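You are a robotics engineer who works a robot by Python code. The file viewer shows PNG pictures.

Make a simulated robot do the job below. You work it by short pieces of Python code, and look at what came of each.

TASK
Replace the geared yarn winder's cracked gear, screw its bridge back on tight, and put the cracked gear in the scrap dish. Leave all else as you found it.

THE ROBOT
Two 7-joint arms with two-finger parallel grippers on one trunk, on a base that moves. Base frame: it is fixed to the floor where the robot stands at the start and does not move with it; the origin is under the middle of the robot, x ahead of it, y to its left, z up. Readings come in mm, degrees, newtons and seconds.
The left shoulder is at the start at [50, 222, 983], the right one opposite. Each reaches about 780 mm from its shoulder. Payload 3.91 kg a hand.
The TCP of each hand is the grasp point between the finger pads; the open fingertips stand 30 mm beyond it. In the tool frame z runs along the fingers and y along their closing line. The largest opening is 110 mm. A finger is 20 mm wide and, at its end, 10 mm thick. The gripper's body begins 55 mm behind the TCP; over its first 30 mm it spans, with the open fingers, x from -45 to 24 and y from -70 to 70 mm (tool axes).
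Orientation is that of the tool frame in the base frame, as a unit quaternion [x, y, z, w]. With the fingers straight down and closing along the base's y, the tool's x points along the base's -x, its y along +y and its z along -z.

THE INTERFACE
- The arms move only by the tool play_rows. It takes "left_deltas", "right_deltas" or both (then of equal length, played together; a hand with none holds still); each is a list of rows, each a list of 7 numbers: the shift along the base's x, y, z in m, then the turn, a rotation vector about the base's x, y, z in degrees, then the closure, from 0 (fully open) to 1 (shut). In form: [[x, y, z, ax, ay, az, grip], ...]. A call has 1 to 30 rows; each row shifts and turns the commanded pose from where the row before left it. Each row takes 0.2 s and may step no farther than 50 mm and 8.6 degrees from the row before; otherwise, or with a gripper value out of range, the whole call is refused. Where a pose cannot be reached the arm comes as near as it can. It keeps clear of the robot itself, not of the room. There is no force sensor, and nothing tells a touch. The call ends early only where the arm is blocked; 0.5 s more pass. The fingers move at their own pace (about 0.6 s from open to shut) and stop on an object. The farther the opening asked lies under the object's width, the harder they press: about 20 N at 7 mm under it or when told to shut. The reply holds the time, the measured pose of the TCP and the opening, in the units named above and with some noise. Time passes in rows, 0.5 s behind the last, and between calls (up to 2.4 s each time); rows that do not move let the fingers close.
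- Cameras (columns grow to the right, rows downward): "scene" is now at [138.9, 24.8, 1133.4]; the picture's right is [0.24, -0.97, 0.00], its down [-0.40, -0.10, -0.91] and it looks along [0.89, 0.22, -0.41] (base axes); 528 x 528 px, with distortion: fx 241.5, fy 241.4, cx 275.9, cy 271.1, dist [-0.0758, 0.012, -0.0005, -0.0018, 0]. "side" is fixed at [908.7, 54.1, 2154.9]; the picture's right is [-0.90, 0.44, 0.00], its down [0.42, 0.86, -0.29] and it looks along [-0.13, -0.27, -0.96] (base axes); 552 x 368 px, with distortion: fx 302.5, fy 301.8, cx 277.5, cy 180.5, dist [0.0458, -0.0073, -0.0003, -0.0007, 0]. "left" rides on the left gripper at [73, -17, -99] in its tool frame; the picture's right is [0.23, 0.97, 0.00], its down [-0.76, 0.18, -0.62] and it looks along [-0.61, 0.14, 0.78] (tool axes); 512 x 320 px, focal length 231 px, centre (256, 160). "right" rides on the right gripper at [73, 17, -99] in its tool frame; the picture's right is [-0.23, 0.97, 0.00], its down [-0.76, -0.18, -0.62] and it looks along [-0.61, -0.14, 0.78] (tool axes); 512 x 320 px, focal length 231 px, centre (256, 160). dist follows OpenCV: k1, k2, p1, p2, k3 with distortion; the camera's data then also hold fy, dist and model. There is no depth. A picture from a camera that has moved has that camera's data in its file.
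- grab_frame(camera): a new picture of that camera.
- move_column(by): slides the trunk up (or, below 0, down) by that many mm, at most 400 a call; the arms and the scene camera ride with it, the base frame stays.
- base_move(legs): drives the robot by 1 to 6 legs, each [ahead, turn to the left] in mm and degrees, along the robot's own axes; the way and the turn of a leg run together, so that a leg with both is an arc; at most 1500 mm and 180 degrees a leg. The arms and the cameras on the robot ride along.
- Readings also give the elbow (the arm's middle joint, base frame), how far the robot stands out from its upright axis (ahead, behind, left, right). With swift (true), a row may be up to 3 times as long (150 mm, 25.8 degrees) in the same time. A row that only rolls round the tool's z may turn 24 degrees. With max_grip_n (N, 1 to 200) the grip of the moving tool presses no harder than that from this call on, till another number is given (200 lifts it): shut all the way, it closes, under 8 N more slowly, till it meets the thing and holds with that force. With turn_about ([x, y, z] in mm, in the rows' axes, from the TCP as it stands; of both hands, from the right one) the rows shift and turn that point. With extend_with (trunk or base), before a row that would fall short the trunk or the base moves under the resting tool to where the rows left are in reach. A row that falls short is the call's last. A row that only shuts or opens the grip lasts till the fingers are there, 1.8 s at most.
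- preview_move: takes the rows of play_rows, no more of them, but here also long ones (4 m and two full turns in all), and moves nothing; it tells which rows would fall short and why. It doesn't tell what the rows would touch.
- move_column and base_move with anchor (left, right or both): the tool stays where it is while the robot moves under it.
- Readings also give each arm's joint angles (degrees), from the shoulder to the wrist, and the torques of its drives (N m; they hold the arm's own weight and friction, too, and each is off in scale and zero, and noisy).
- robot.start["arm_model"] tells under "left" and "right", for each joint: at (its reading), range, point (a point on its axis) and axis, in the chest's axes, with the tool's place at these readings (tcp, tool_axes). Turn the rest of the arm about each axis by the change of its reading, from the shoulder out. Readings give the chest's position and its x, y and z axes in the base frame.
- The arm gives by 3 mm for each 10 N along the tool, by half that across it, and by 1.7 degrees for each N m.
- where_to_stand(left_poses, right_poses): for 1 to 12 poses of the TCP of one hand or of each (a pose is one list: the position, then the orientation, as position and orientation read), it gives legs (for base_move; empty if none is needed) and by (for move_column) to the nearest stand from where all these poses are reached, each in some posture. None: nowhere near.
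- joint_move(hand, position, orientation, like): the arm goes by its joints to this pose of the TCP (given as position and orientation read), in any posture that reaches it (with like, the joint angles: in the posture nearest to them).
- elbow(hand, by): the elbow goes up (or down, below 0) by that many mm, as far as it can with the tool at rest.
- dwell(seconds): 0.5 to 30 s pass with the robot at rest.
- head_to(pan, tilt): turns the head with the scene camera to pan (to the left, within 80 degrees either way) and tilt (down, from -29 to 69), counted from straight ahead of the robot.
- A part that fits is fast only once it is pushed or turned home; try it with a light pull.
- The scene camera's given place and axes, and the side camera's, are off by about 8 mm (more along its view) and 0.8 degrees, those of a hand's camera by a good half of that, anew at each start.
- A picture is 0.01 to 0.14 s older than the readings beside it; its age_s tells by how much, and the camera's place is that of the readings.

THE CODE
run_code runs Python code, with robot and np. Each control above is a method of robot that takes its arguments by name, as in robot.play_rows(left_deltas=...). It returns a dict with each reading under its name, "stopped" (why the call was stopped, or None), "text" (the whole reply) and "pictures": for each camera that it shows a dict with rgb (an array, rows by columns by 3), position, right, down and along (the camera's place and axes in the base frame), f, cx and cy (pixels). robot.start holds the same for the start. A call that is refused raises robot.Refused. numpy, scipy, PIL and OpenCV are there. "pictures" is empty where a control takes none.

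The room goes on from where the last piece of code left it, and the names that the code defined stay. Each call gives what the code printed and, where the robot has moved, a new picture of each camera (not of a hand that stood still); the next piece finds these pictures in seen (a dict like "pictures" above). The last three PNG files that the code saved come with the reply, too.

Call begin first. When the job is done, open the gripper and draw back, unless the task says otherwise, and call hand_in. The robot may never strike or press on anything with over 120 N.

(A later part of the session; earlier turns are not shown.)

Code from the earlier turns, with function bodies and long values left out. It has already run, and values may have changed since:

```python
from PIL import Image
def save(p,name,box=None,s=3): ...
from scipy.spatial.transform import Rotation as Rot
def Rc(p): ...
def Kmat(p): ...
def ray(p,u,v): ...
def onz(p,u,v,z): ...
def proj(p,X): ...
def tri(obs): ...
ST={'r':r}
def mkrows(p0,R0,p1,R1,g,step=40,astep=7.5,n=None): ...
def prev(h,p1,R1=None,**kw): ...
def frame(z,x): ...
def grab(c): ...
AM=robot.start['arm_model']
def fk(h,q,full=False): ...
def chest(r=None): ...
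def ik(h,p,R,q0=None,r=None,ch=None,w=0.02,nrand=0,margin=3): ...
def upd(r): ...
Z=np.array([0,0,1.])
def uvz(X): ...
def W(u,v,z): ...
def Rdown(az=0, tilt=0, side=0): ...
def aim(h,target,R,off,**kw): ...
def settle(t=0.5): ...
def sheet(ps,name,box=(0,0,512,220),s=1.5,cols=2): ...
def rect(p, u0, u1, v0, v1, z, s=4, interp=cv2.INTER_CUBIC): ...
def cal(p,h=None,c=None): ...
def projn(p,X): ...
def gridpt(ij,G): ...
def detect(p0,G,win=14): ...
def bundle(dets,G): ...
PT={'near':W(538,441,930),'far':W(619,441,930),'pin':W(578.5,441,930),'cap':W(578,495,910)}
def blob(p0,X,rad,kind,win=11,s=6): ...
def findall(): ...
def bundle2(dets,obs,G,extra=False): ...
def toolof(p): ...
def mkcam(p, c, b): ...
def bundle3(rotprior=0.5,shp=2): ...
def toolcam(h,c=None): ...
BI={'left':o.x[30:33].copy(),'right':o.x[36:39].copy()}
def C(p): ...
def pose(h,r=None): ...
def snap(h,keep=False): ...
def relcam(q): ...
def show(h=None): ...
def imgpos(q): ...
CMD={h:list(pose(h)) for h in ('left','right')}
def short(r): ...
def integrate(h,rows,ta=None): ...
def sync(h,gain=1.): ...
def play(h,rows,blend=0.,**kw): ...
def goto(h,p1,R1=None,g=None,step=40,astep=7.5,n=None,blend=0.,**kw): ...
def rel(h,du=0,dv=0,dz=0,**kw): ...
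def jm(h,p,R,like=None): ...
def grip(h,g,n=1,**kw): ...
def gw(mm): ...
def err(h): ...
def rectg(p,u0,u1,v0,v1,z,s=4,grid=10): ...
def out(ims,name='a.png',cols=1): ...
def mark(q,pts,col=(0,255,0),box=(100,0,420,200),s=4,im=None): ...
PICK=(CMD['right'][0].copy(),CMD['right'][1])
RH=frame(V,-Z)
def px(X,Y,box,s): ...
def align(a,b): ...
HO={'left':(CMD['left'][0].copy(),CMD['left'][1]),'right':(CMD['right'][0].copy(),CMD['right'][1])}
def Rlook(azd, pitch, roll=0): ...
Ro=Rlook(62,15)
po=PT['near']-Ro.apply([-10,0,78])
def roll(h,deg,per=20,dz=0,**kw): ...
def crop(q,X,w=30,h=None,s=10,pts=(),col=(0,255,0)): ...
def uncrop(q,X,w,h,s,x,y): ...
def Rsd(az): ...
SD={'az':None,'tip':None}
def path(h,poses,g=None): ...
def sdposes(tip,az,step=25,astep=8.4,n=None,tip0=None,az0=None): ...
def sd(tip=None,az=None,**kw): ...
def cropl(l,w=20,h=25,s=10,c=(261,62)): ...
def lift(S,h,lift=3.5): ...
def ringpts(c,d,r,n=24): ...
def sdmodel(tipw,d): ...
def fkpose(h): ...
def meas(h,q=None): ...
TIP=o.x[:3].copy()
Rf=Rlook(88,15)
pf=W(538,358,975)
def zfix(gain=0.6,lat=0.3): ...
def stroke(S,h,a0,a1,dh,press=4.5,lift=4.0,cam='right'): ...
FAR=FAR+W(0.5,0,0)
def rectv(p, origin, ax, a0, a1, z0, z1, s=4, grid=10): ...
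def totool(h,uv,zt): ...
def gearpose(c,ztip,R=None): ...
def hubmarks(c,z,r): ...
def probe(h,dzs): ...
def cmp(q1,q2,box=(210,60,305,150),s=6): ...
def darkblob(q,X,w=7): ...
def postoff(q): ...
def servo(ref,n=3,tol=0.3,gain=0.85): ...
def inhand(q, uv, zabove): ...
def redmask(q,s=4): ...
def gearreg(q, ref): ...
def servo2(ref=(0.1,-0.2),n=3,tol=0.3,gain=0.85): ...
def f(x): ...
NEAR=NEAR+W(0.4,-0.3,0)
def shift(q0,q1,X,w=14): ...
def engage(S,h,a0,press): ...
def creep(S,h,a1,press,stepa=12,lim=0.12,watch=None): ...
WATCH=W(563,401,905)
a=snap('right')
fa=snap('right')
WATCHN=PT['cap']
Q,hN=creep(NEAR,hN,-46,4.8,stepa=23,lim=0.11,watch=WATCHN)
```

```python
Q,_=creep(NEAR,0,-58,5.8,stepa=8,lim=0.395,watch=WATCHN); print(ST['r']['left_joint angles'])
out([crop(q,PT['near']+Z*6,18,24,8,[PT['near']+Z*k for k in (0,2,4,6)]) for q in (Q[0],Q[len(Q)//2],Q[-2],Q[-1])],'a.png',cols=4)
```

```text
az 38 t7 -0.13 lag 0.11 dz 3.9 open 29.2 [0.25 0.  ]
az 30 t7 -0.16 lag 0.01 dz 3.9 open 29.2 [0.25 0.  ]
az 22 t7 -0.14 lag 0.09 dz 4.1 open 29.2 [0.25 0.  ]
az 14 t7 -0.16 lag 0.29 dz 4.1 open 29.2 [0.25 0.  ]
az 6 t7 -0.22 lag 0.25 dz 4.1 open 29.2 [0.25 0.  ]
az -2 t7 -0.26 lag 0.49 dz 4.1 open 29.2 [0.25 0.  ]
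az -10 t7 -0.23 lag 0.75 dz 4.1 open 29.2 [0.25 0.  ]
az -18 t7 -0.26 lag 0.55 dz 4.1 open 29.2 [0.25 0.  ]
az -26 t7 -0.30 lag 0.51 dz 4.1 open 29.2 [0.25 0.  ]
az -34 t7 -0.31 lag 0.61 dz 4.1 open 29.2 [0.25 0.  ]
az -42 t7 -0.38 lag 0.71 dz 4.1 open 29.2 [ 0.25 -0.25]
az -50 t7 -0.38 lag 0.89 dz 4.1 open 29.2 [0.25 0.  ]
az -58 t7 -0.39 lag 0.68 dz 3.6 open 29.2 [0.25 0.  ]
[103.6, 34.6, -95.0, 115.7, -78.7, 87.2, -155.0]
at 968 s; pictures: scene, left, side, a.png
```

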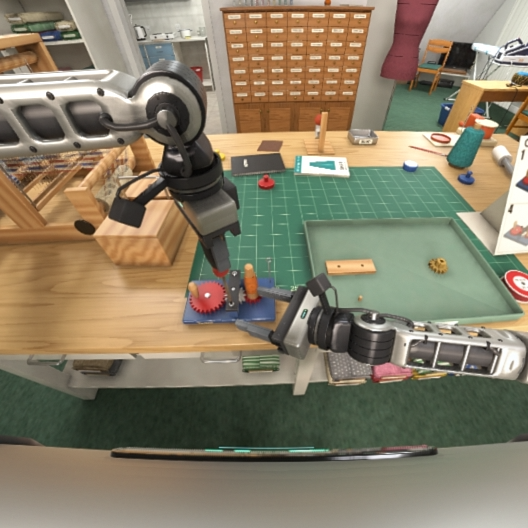

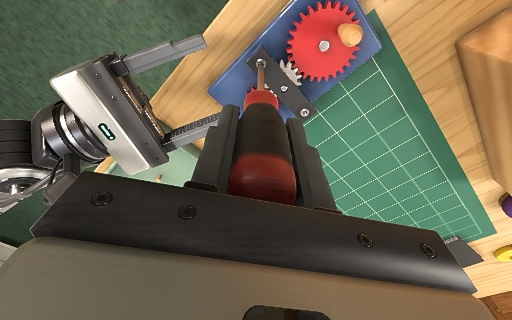

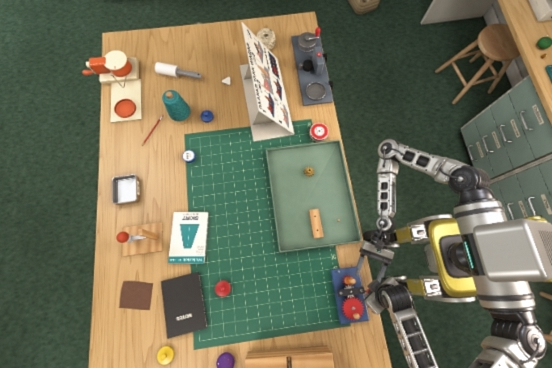

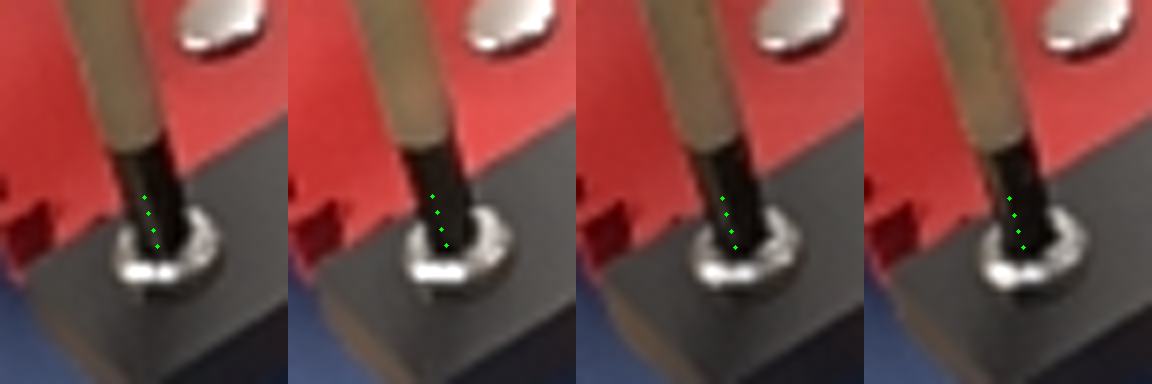

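```python
sd(az=SD['az']+6); sd(NEAR+Z*4,step=3); sd(NEAR+Z*50,0); settle(); sync('left',0.5); SD['tip']=CMD['left'][0]+CMD['left'][1].apply(TIP)
na=snap('right')
out([crop(na,PT['near']+Z*5,20,25,10,[PT['near']]),crop(fa,PT['far']+Z*5,20,25,10,[PT['far']])],'a.png',cols=2)
sd(W(540,560,1040),0)
# low view: fingers level, raised above the tray's rim
Rl=Rlook(70,0); pl=W(575,441,925)-Rl.apply([-50,28,125]); print(uvz(pl),prev('right',pl,Rl)['text'])
goto('right',po-Ro.apply([0,0,40]),Ro,g=gw(100)); goto('right',pl,Rl,blend=0.3); settle(); lo=snap('right'); show('right')
out([mark(lo,[],box=(170,60,350,180),s=8)],'b.png')
```

```text
[505.94 333.11 975.  ] every row is in reach
right [505.89 333.53 974.84] x [-0.003, 0.003, 1.0] z [0.341, 0.94, -0.002] open 100.3 q [18.2, 47.9, -60.8, 115.4, -19.4, 15.4, -123.2]
at 977 s; pictures: scene, right, left, side, a.png, b.png
```

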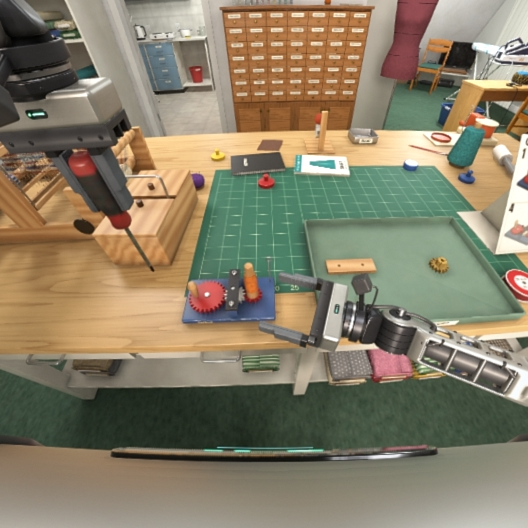

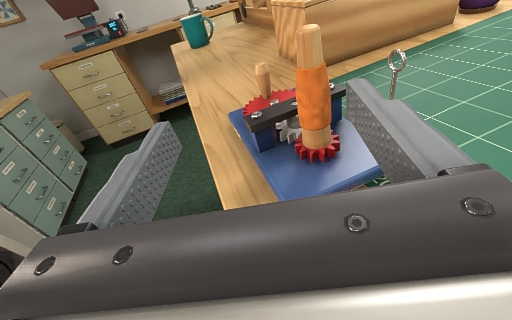

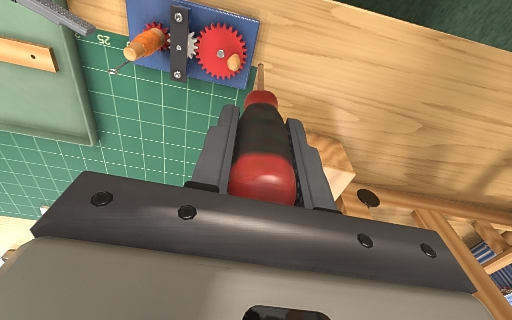

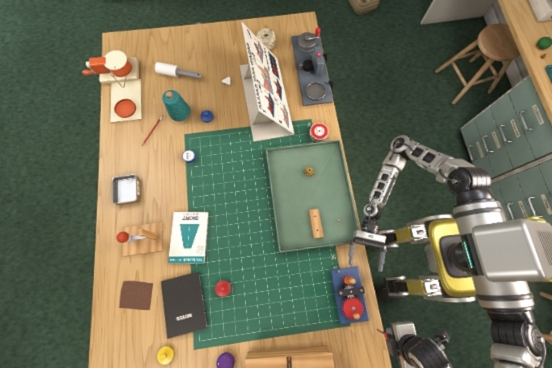

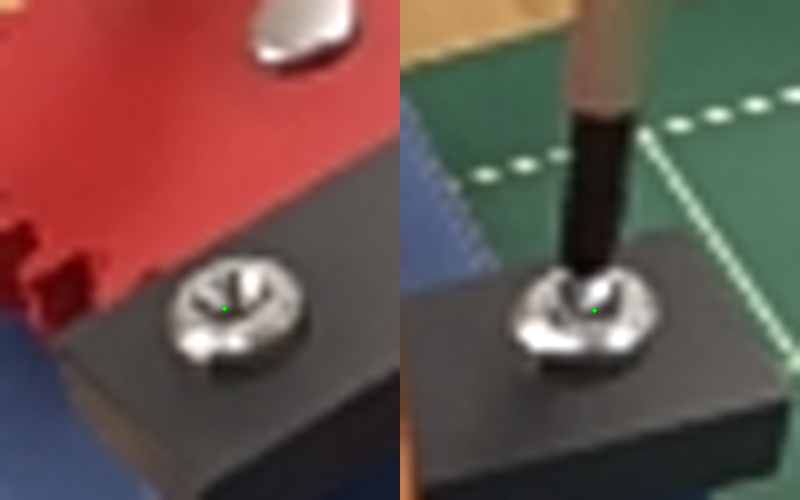

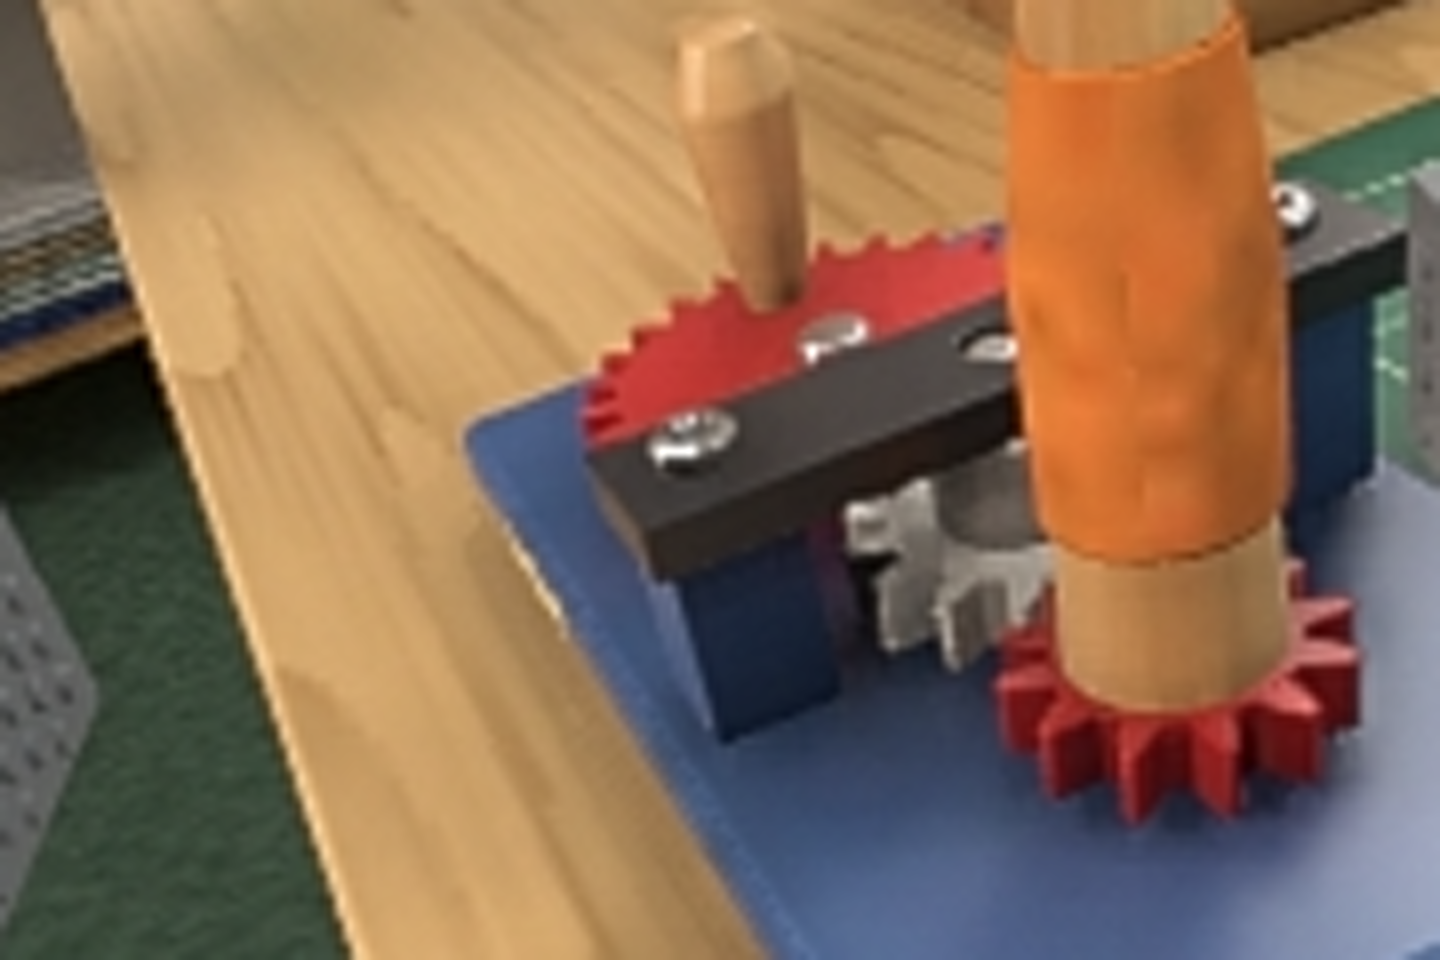

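```python
show('left');show('right')
print(HO, PICK)
print(ST['r']['text'])
```

```text
left [ 538.16  559.98 1201.86] x [-1.0, 0.006, -0.012] z [0.012, -0.0, -1.0] open 29.2 q [118.9, 53.5, -92.2, 114.1, -66.1, 101.7, -115.7]
right [505.89 333.53 974.84] x [-0.003, 0.003, 1.0] z [0.341, 0.94, -0.002] open 100.3 q [18.2, 47.9, -60.8, 115.4, -19.4, 15.4, -123.2]
{'left': (array([ 622.49,   70.72, 1127.  ]), Rotation.from_matrix(array([[-0.99,  0.15, -0.  ],
                            [ 0.15,  0.99, -0.  ],
                            [-0.  , -0.  , -1.  ]]))), 'right': (array([ 616.62,   51.42, 1075.94]), Rotation.from_matrix(array([[-0.02, -0.95,  0.31],
                            [-0.05,  0.31,  0.95],
                            [-1.  ,  0.01, -0.05]])))} (array([548.47, -83.69, 917.  ]), Rotation.from_matrix(array([[ 0.16,  0.99, -0.  ],
                            [ 0.99, -0.16, -0.  ],
                            [-0.  , -0.  , -1.  ]])))
t: 976.7
left_position: [686.0, 361.5, 1201.6]
left_orientation: [0.162, 0.987, -0.001, 0.006]
left_opening: 29.2
left_joint angles: [118.9, 53.5, -92.2, 114.1, -66.1, 101.7, -115.7]
left_joint torques: [6.32, -2.55, 5.36, -2.92, 0.03, -0.02, 0.01]
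left_elbow: [632.7, 636.2, 1323.8]
right_position: [585.8, 159.0, 975.1]
right_orientation: [0.636, 0.31, 0.636, -0.307]
right_opening: 100.3
right_joint angles: [18.2, 47.9, -60.8, 115.4, -19.4, 15.4, -123.2]
right_joint torques: [6.4, 4.5, 2.86, 5.97, 0.14, 0.47, 0.02]
right_elbow: [240.4, -158.0, 1032.4]
trunk travel left (down, up): [-474.0, 9.0]
robot x, y, heading: [271.0, 294.3, -20.1]
stands out: [410.0, 293.0, 511.0, 501.0]
chest position: [270.7, 291.1, 1231.8]
chest axes: [[0.9384, -0.3455, -0.0001], [0.3455, 0.9384, 0.0], [0.0001, 0.0, 1.0]]
head pan, tilt: [0.0, 50.0]
at 977 s; pictures: none, as the robot has not moved
```

```python
for c in ['scene','side','left','right']:
    p=grab(c); globals()['P_'+c]=p
save(P_scene,'a.png',s=2); save(P_side,'b.png',s=2); out([P_left['rgb'],P_right['rgb']],'c.png')
print(BI,SD,TIP)
```

```text
{'left': array([0.77, 1.18, 0.26]), 'right': array([-0.77, -1.18, -0.26])} {'az': 0, 'tip': array([ 688.53,  362.12, 1040.  ])} [  1.82  -0.06 161.69]
at 977 s; pictures: a.png, b.png, c.png
```

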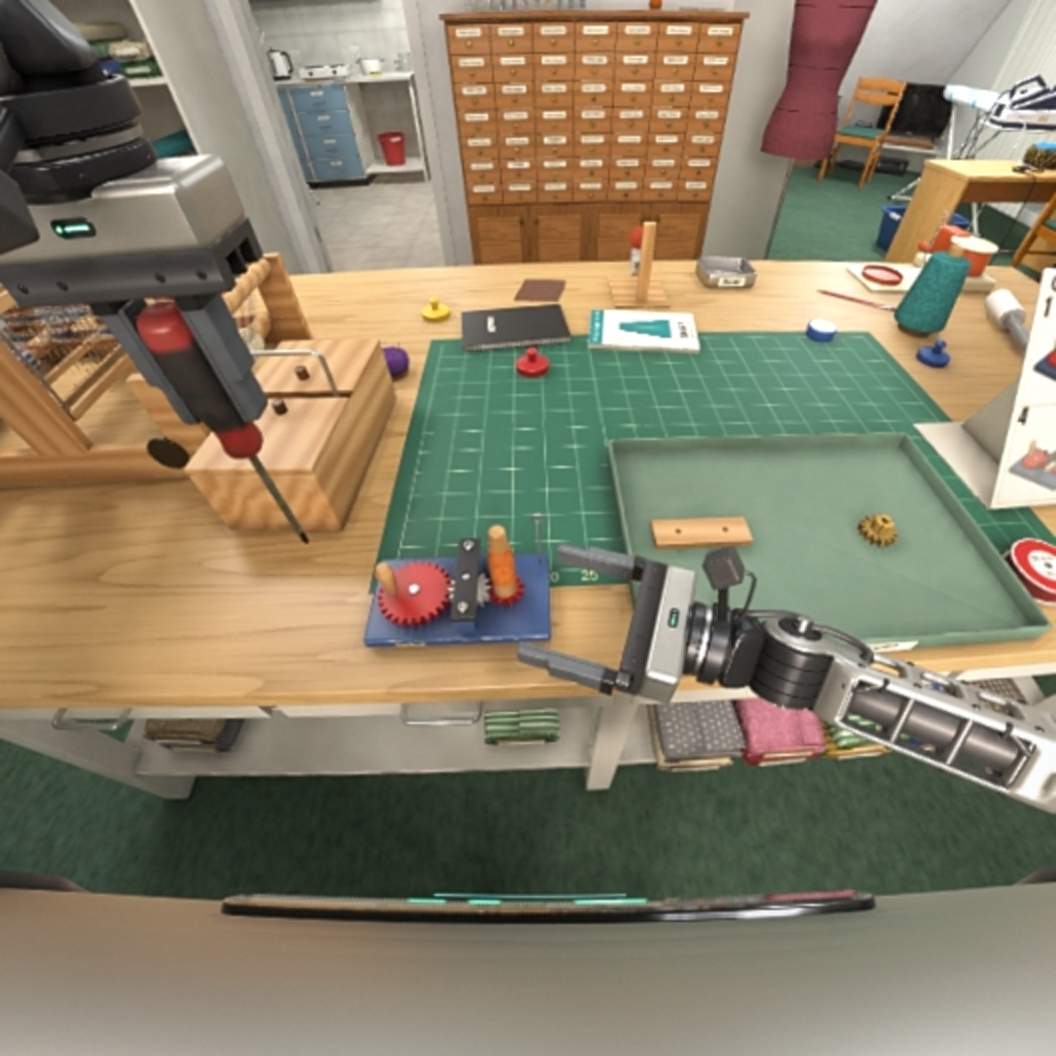

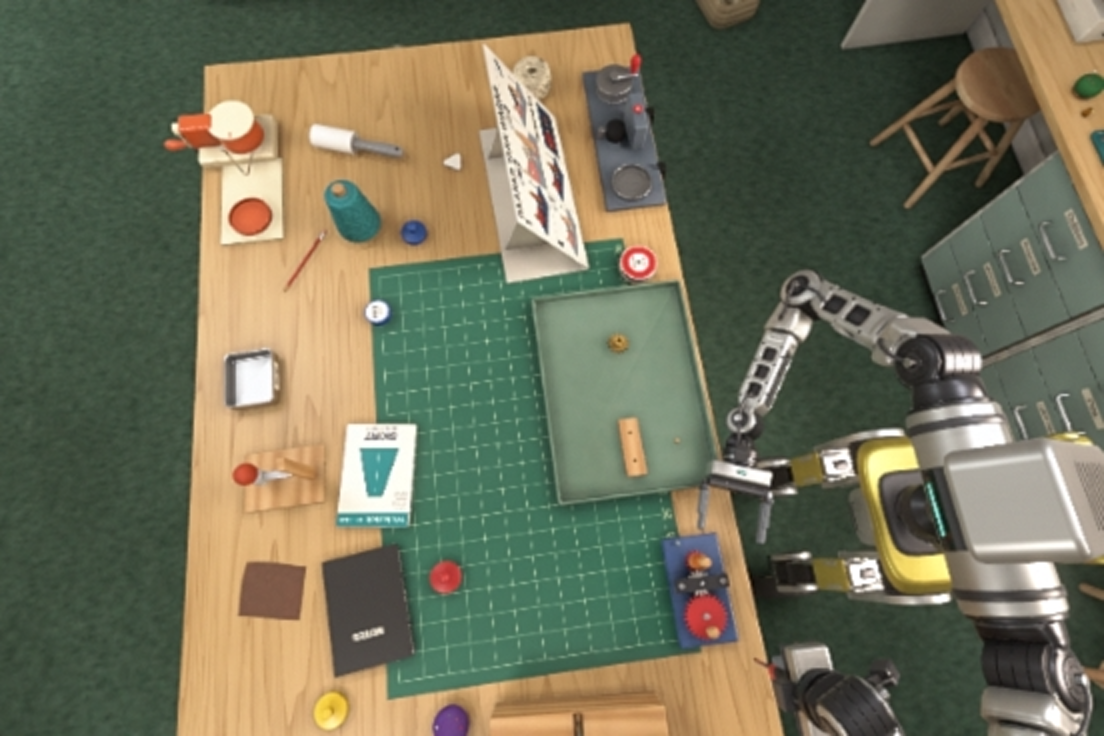

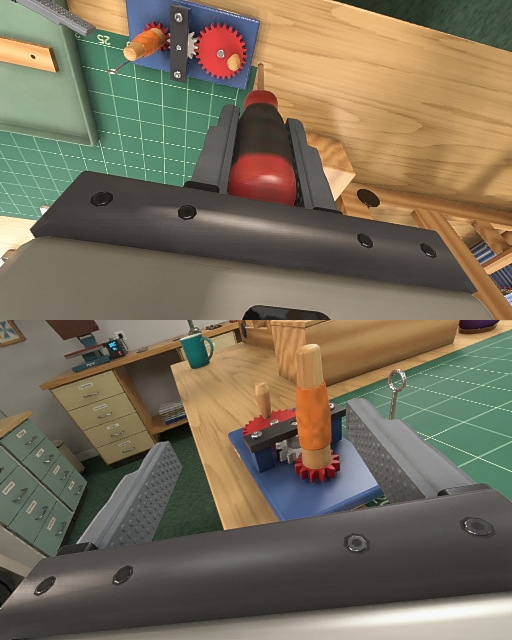

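```python
print(uvz(HO['right'][0]),uvz(HO['left'][0]),uvz(PICK[0]))
p,R=CMD['right']
goto('right',p-R.apply([0,0,70])+Z*20)
goto('right',W(520,170,1110))
show('right')
qh,e=ik('right',W(570,175,1085),RH,q0=[90,56,-121,102,-160,-52,-129]);print(qh.round(),e)
qh2,e=ik('right',W(570,245,1075),RH,q0=qh);print(qh2.round(),e)
qp,e=ik('right',PICK[0],PICK[1],q0=[95,10,-90,90,-85,90,-10]);print(qp.round(),e)
print(AM['right']['range'])
```

```text
[ 569.29  242.43 1075.94] [ 568.8  262.6 1127. ] [547.    92.76 917.  ]
right [ 517.99  171.12 1111.54] x [-0.001, 0.003, 1.0] z [0.343, 0.939, -0.003] open 100.3 q [7.1, 84.0, -30.1, 124.4, 3.3, 36.0, -116.4]
[  99.   62. -131.   97. -161.  -64. -127.] 0.005037441552740476
[  94.   54. -127.  101. -155.  -54. -133.] 0.0031578375035044054
[  82.   59. -106.  111. -102.   71.  -46.] 0.012344302600348273
[[-66.0, 170.0], [-23.0, 147.0], [-147.0, 147.0], [2.0, 144.0], [-164.0, 164.0], [-115.0, 115.0], [-172.0, 172.0]]
at 979 s; pictures: scene, right, side
```

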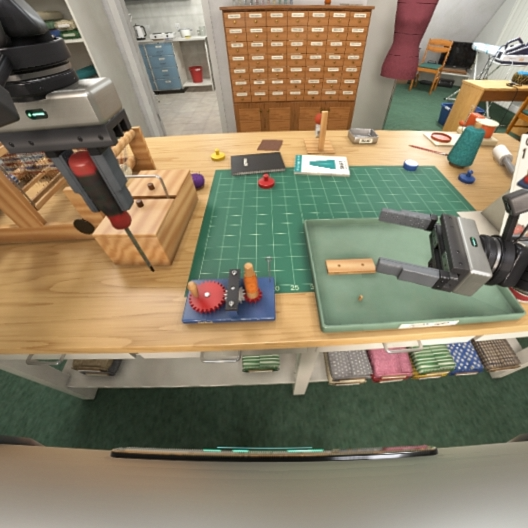

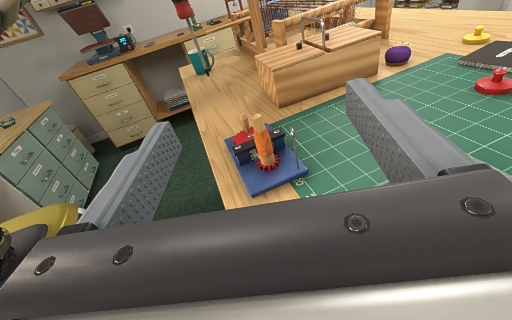

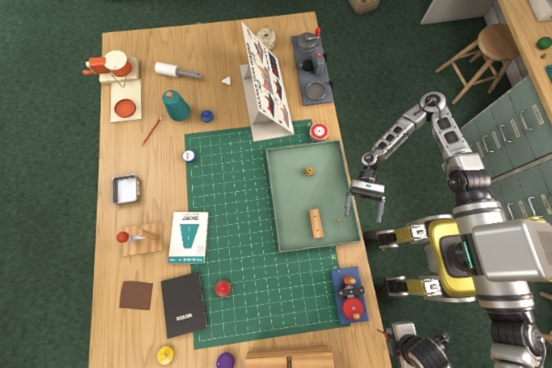

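```python
goto('right',W(540,150,1150),g=gw(50))
qh,e=ik('right',W(560,165,1130),RH,q0=[94,54,-127,101,-155,-54,-133]);print(qh.round(),e)
jm('right',W(560,165,1130),RH,like=qh)
show(); print(ST['r']['chest position'])
```

```text
[ 112.   66. -138.  102. -161.  -64. -122.] 0.008084054559040897
left [ 538.29  559.92 1201.86] x [-1.0, 0.006, -0.012] z [0.012, -0.0, -1.0] open 29.2 q [120.3, 53.3, -93.6, 113.9, -65.5, 101.3, -116.1]
right [ 558.96  164.76 1130.84] x [0.001, -0.004, -1.0] z [0.0, 1.0, -0.004] open 50.6 q [108.8, 67.2, -132.9, 102.1, -163.9, -63.5, -119.7]
[271.5, 290.4, 1228.9]
at 984 s; pictures: scene, right, side
```

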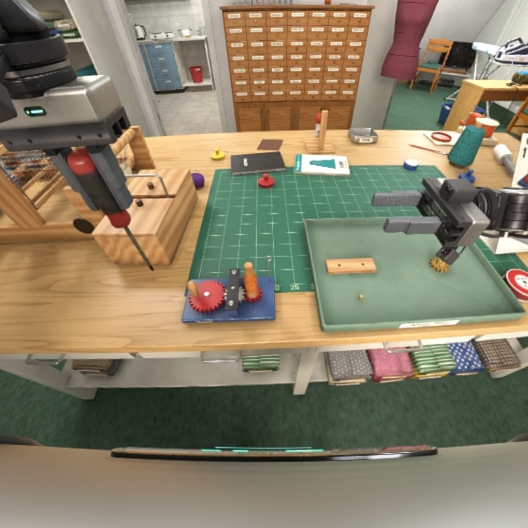

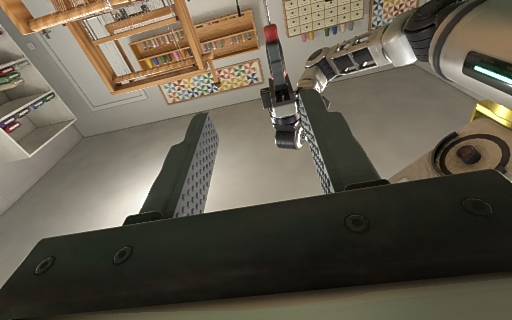

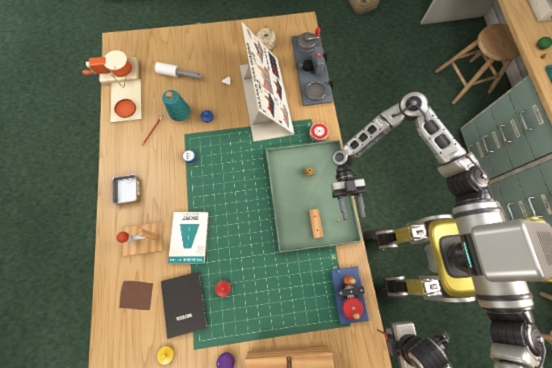

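```python
goto('right',W(570,165,1075),RH)
sd(W(570,264,1045),az=10)
sd(W(570,264,959),step=20)
settle(); show()
q=snap('right'); ql=snap('left')
pl,Rl=pose('left'); tipw=pl+Rl.apply(TIP); d=-Rl.apply([0,0,1])
print(uvz(tipw),uvz(d))
im=mark(q,sdmodel(tipw,d),box=(130,0,400,220),s=4)
Image.fromarray(im).save('a.png')
print(uvz(meas('right')),uvz(meas('left')))
```

```text
left [ 568.26  263.86 1121.66] x [-0.985, -0.17, -0.01] z [0.009, 0.004, -1.0] open 29.2 q [110.5, -2.2, -99.5, 79.4, -68.5, 84.4, -89.5]
right [ 570.06  165.59 1074.34] x [-0.001, -0.003, -1.0] z [-0.001, 1.0, -0.003] open 50.6 q [99.3, 61.0, -133.9, 94.8, -159.7, -66.5, -129.8]
[567.97 264.2  959.96] [-0.01 -0.    1.  ]
[ 570.05  166.03 1074.49] [ 568.6   262.72 1121.65]
at 990 s; pictures: scene, right, left, side, a.png
```

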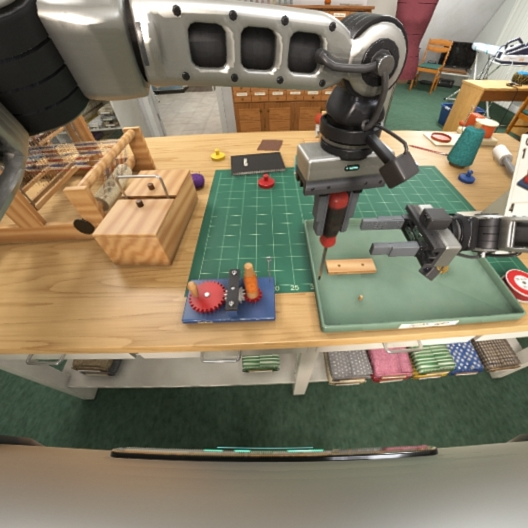

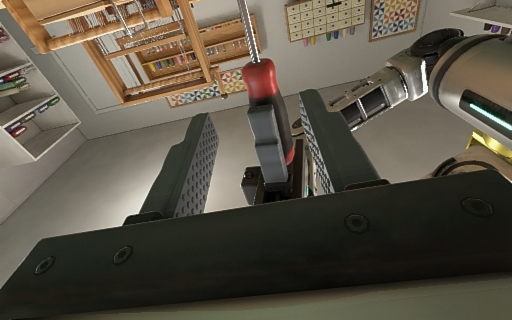

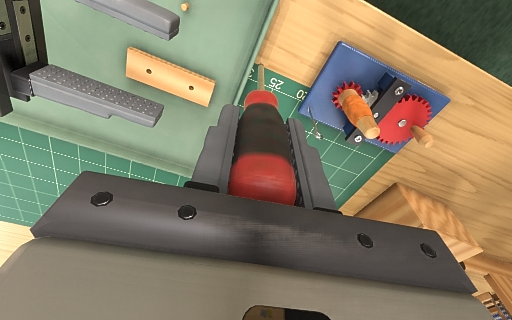

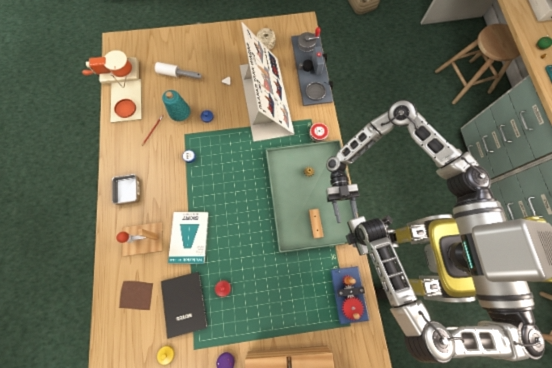

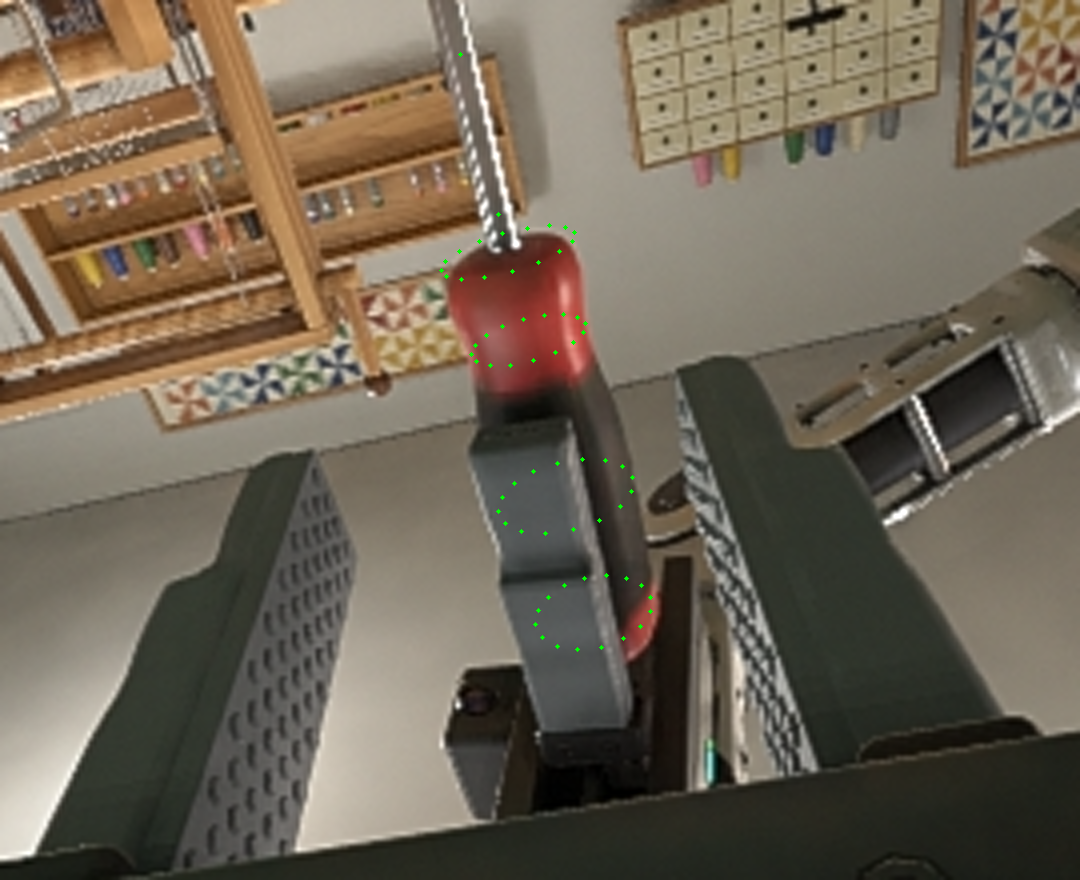

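```python
goto('right',W(568.5,244,1077),step=20)
settle(); show()
q=snap('right')
pl,Rl=pose('left'); tipw=pl+Rl.apply(TIP); d=-Rl.apply([0,0,1])
im=mark(q,sdmodel(tipw,d),box=(130,0,400,220),s=4)
Image.fromarray(im).save('a.png')
print(uvz(meas('right',q)),uvz(meas('left')))
save(grab('scene'),'b.png',box=(280,160,420,300),s=6)
```

```text
left [ 568.2   263.73 1121.76] x [-0.985, -0.17, -0.01] z [0.009, 0.004, -1.0] open 29.2 q [110.5, -2.2, -99.5, 79.4, -68.5, 84.5, -89.5]
right [ 569.62  244.64 1077.44] x [-0.001, -0.003, -1.0] z [-0.001, 1.0, -0.003] open 50.6 q [95.8, 54.4, -128.2, 101.9, -154.7, -53.3, -133.2]
[ 569.22  245.11 1077.41] [ 568.57  262.65 1121.75]
at 991 s; pictures: scene, right, side, a.png, b.png
```

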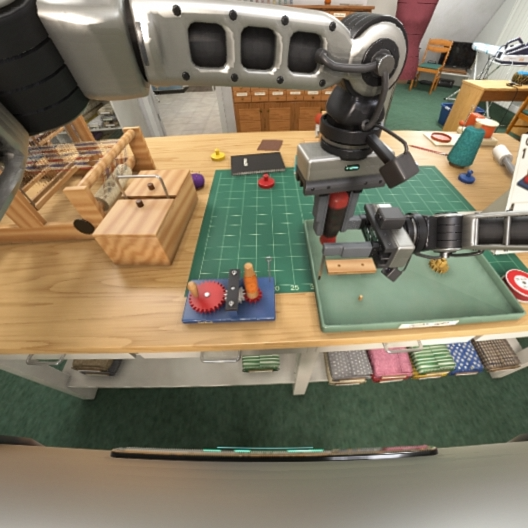

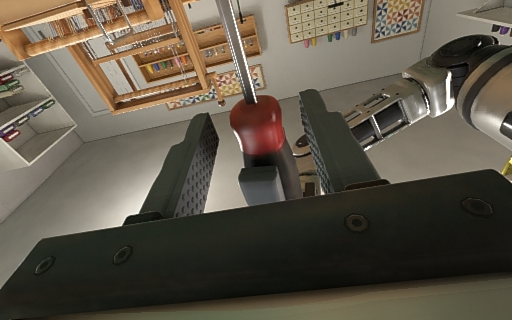

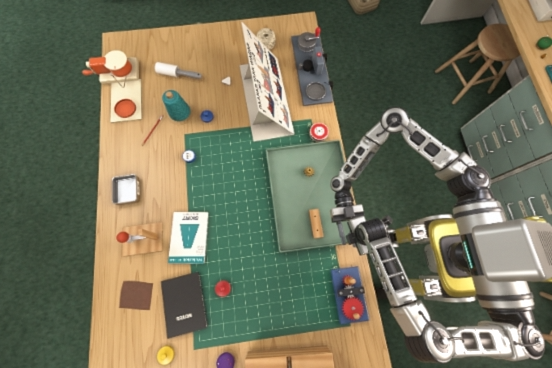

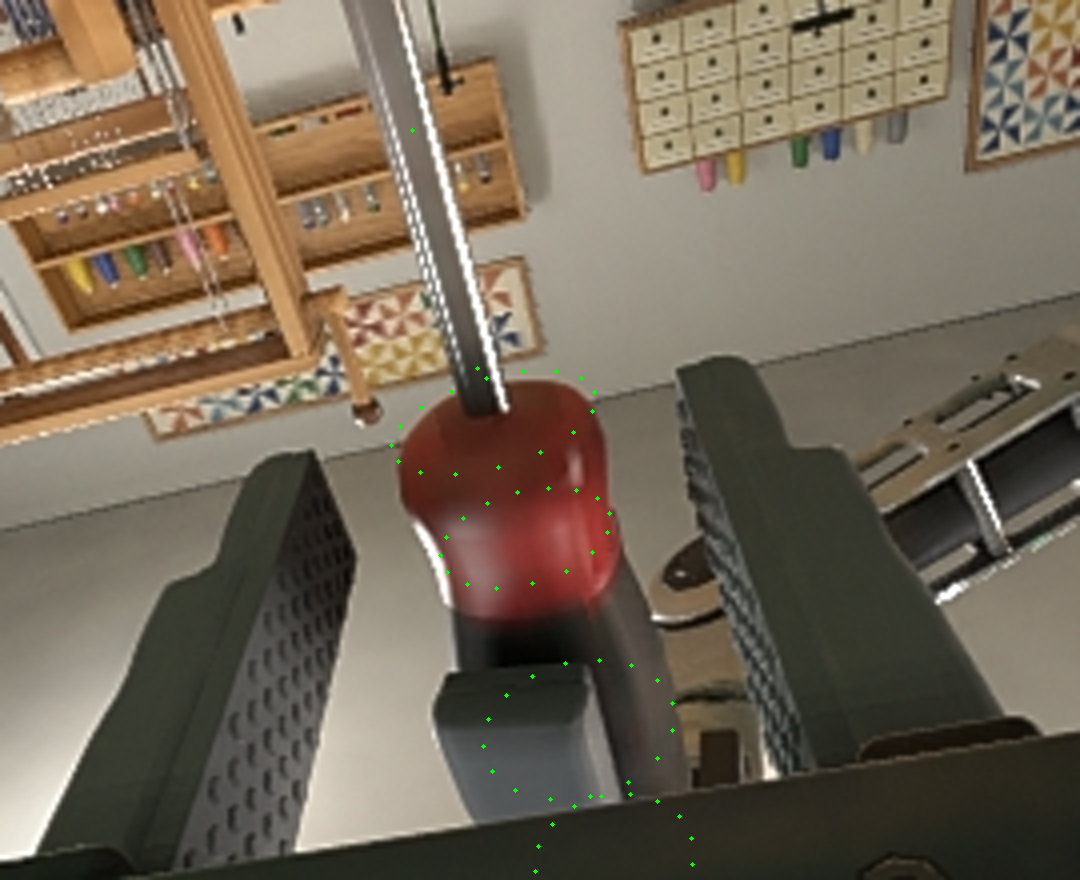

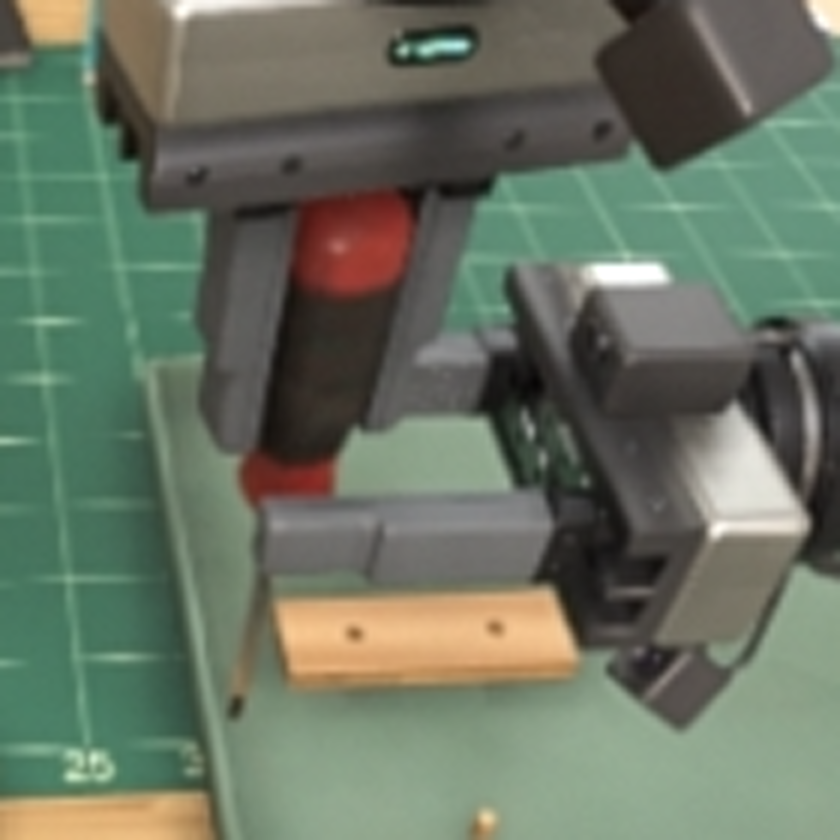

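```python
grip('right',gw(32),1)
r=grip('right',1.0,2)
settle(); show()
op=ST['r']['right_opening']
if 22<op<30:
    grip('left',gw(40),1); grip('left',gw(60),2); settle()
    show()
    q=snap('right')
    im=mark(q,sdmodel(tipw,d),box=(130,0,400,220),s=4)
    Image.fromarray(im).save('a.png')
    save(grab('scene'),'b.png',box=(280,160,420,300),s=6)
```

```text
left [ 568.99  263.89 1121.86] x [-0.985, -0.17, -0.014] z [0.013, 0.005, -1.0] open 29.2 q [110.6, -2.2, -99.5, 79.4, -68.6, 84.4, -89.5]
right [ 569.08  244.68 1077.34] x [0.0, -0.002, -1.0] z [-0.002, 1.0, -0.002] open 27.4 q [95.8, 54.4, -128.2, 101.9, -154.7, -53.4, -133.2]
left [ 568.07  263.8  1121.96] x [-0.985, -0.17, -0.004] z [0.003, 0.003, -1.0] open 60.3 q [110.4, -2.2, -99.4, 79.1, -68.3, 84.6, -89.7]
right [ 569.74  244.58 1077.24] x [0.001, -0.004, -1.0] z [0.0, 1.0, -0.004] open 27.4 q [95.8, 54.4, -128.2, 101.8, -154.7, -53.3, -133.2]
at 995 s; pictures: scene, right, left, side, a.png, b.png
```

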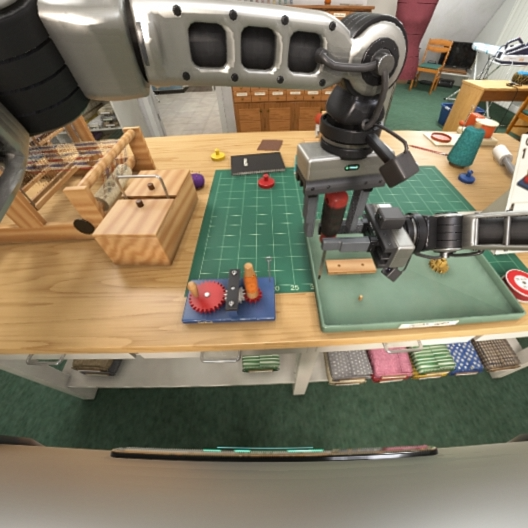

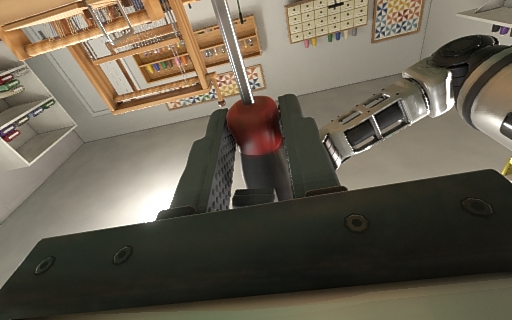

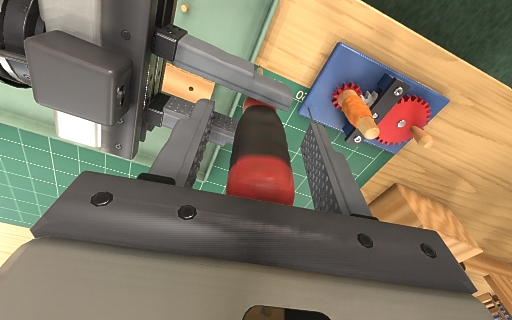

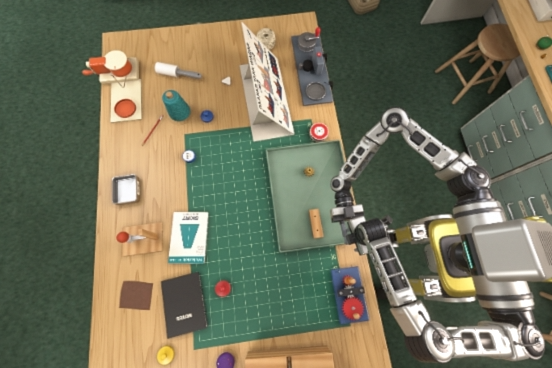

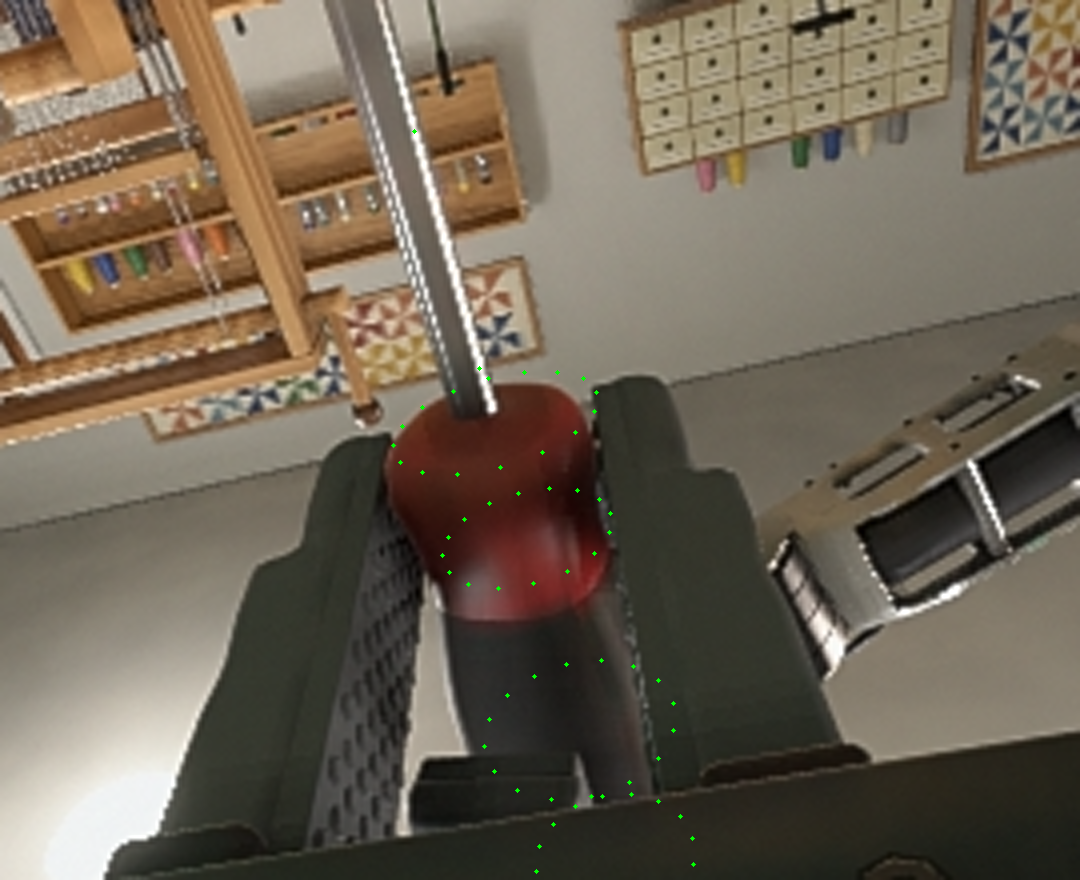

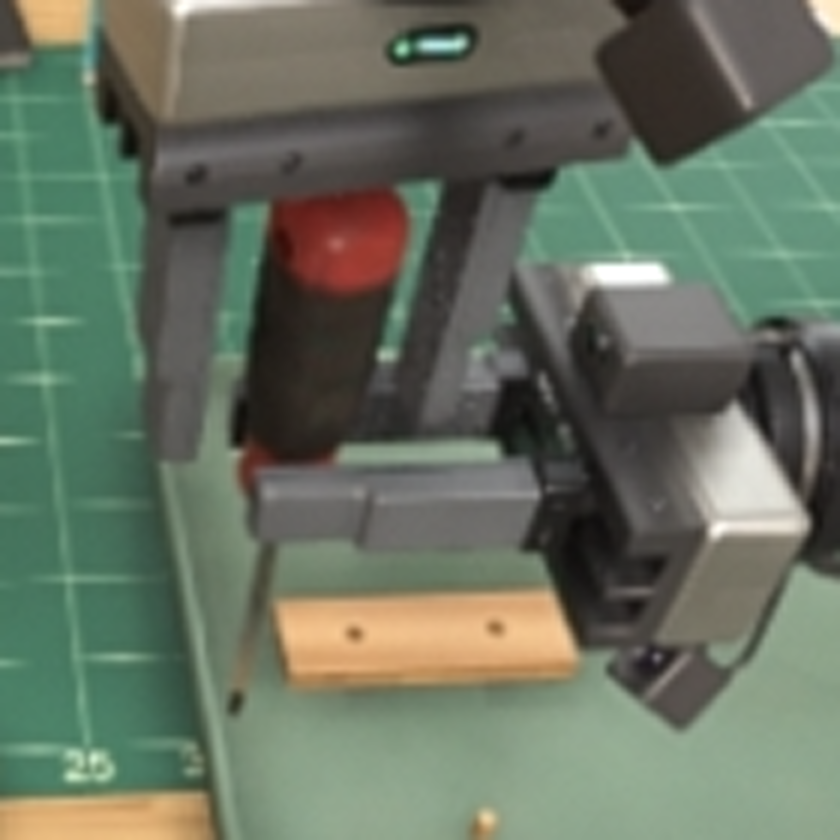

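```python
rel('left',dz=100,step=25)
goto('left',W(540,600,1225),Rdown(0))
show()
# where the screwdriver is in the right tool frame
pr,Rr=pose('right'); TIPR=Rr.inv().apply(tipw-pr); DR=Rr.inv().apply(d); print(TIPR,DR)
p0,R0=CMD['right']; p1=PICK[0]+Z*150; R1=PICK[1]
def track(p0,R0,p1,R1,q0,n=24):
    rv=(R1*R0.inv()).as_rotvec(); q=q0
    for i in range(n+1):
        R=Rot.from_rotvec(rv*i/n)*R0; p=p0+(p1-p0)*i/n
        q,e=ik('right',p,R,q0=q)
        if i%2==0: print(i,q.round(),round(e,1),'tip',uvz(p+R.apply(TIPR)).round(),'end',uvz(p+R.apply(TIPR+DR*205)).round(),'cam',uvz(p+R.apply([73,17,-99])).round())
print((R1*R0.inv()).as_rotvec(degrees=True), uvz((R1*R0.inv()).as_rotvec(degrees=True)))
track(p0,R0,p1,R1,ST['r']['right_joint angles'])
print(prev('right',p1,R1)['text'])
```

```text
left [ 542.81  600.07 1223.06] x [-1.0, 0.006, 0.004] z [-0.004, -0.003, -1.0] open 60.3 q [121.0, 58.3, -91.7, 110.2, -65.2, 107.1, -123.0]
right [ 569.62  244.64 1077.04] x [-0.001, -0.003, -1.0] z [-0.001, 1.0, -0.003] open 27.4 q [95.7, 54.4, -128.2, 101.8, -154.7, -53.3, -133.2]
[116.91   1.63  19.79] [-1.    0.01 -0.01]
[  29.04  119.41 -122.64] [  -9.93  122.49 -122.64]
0 [  96.   55. -128.  102. -155.  -54. -133.] 0.0 tip [567. 264. 960.] end [ 565.  262. 1165.] cam [ 552.  145. 1004.]
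2 [  97.   61. -130.  110. -150.  -43. -129.] 0.0 tip [548. 251. 961.] end [ 582.  250. 1163.] cam [ 520.  137. 1010.]
4 [ 100.   68. -131.  117. -144.  -31. -125.] 0.0 tip [530. 242. 965.] end [ 598.  234. 1157.] cam [ 491.  134. 1022.]
6 [ 101.   74. -130.  125. -137.  -18. -122.] 0.0 tip [513. 235. 971.] end [ 613.  215. 1149.] cam [ 468.  136. 1037.]
8 [  91.   80. -116.  131. -126.   -2. -124.] 0.0 tip [500. 231. 980.] end [ 624.  194. 1138.] cam [ 450.  142. 1056.]
10 [  78.   82.  -98.  136. -140.   14.  -99.] 0.0 tip [490. 229. 990.] end [ 632.  170. 1125.] cam [ 439.  150. 1076.]
12 [  80.   82.  -95.  139. -135.   28.  -89.] 0.0 tip [ 484.  228. 1001.] end [ 635.  144. 1111.] cam [ 436.  159. 1097.]
14 [  84.   80.  -93.  141. -128.   43.  -81.] 0.0 tip [ 482.  228. 1012.] end [ 634.  118. 1097.] cam [ 441.  168. 1117.]
16 [  87.   77.  -91.  139. -119.   56.  -73.] 0.0 tip [ 485.  227. 1023.] end [ 627.   92. 1083.] cam [ 454.  176. 1135.]
18 [  90.   73.  -90.  136. -111.   68.  -66.] 0.0 tip [ 492.  226. 1033.] end [ 617.   68. 1071.] cam [ 472.  180. 1150.]
20 [  92.   69.  -89.  130. -102.   77.  -59.] 0.0 tip [ 502.  222. 1040.] end [ 602.   45. 1061.] cam [ 496.  181. 1161.]
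22 [ 94.  65. -89. 124. -94.  86. -53.] 0.0 tip [ 515.  217. 1045.] end [ 584.   24. 1053.] cam [ 523.  177. 1166.]
24 [ 94.  62. -90. 116. -87.  93. -47.] 0.0 tip [ 530.  208. 1047.] end [ 565.    6. 1049.] cam [ 552.  168. 1166.]
every row is in reach
at 999 s; pictures: scene, left, side
```

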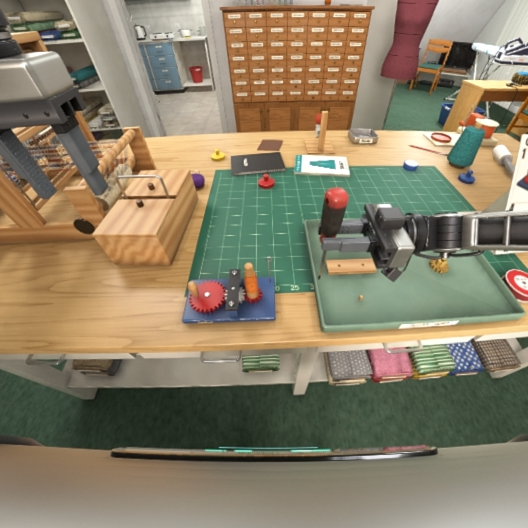

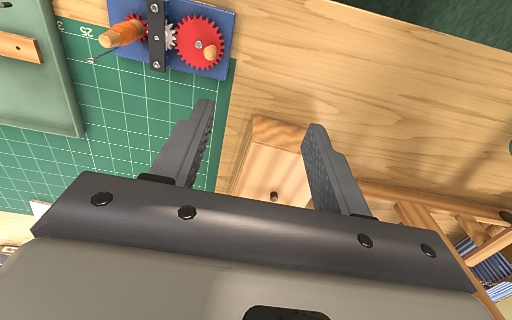

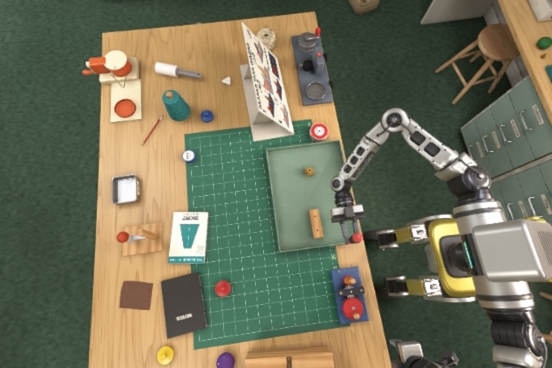

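```python
rv=(R1*R0.inv()).as_rotvec()
goto('right',(p0+p1)/2+W(40,0,15),Rot.from_rotvec(rv/2)*R0,astep=6)
goto('right',p1,R1,astep=6)
goto('right',PICK[0]+Z*50,step=25)
settle(); show('right')
q=snap('right'); qa=q
pr,Rr=pose('right')
im=mark(q,sdmodel(pr+Rr.apply(TIPR),Rr.apply(DR)),box=(100,0,420,220),s=3)
Image.fromarray(im).save('a.png')
save(grab('scene'),'b.png',box=(300,200,460,340),s=6)
```

```text
right [546.74  92.15 966.34] x [-0.16, 0.987, -0.001] z [0.002, -0.001, -1.0] open 27.4 q [85.8, 61.1, -99.8, 114.7, -97.5, 78.7, -46.5]
at 1007 s; pictures: scene, right, side, a.png, b.png
```

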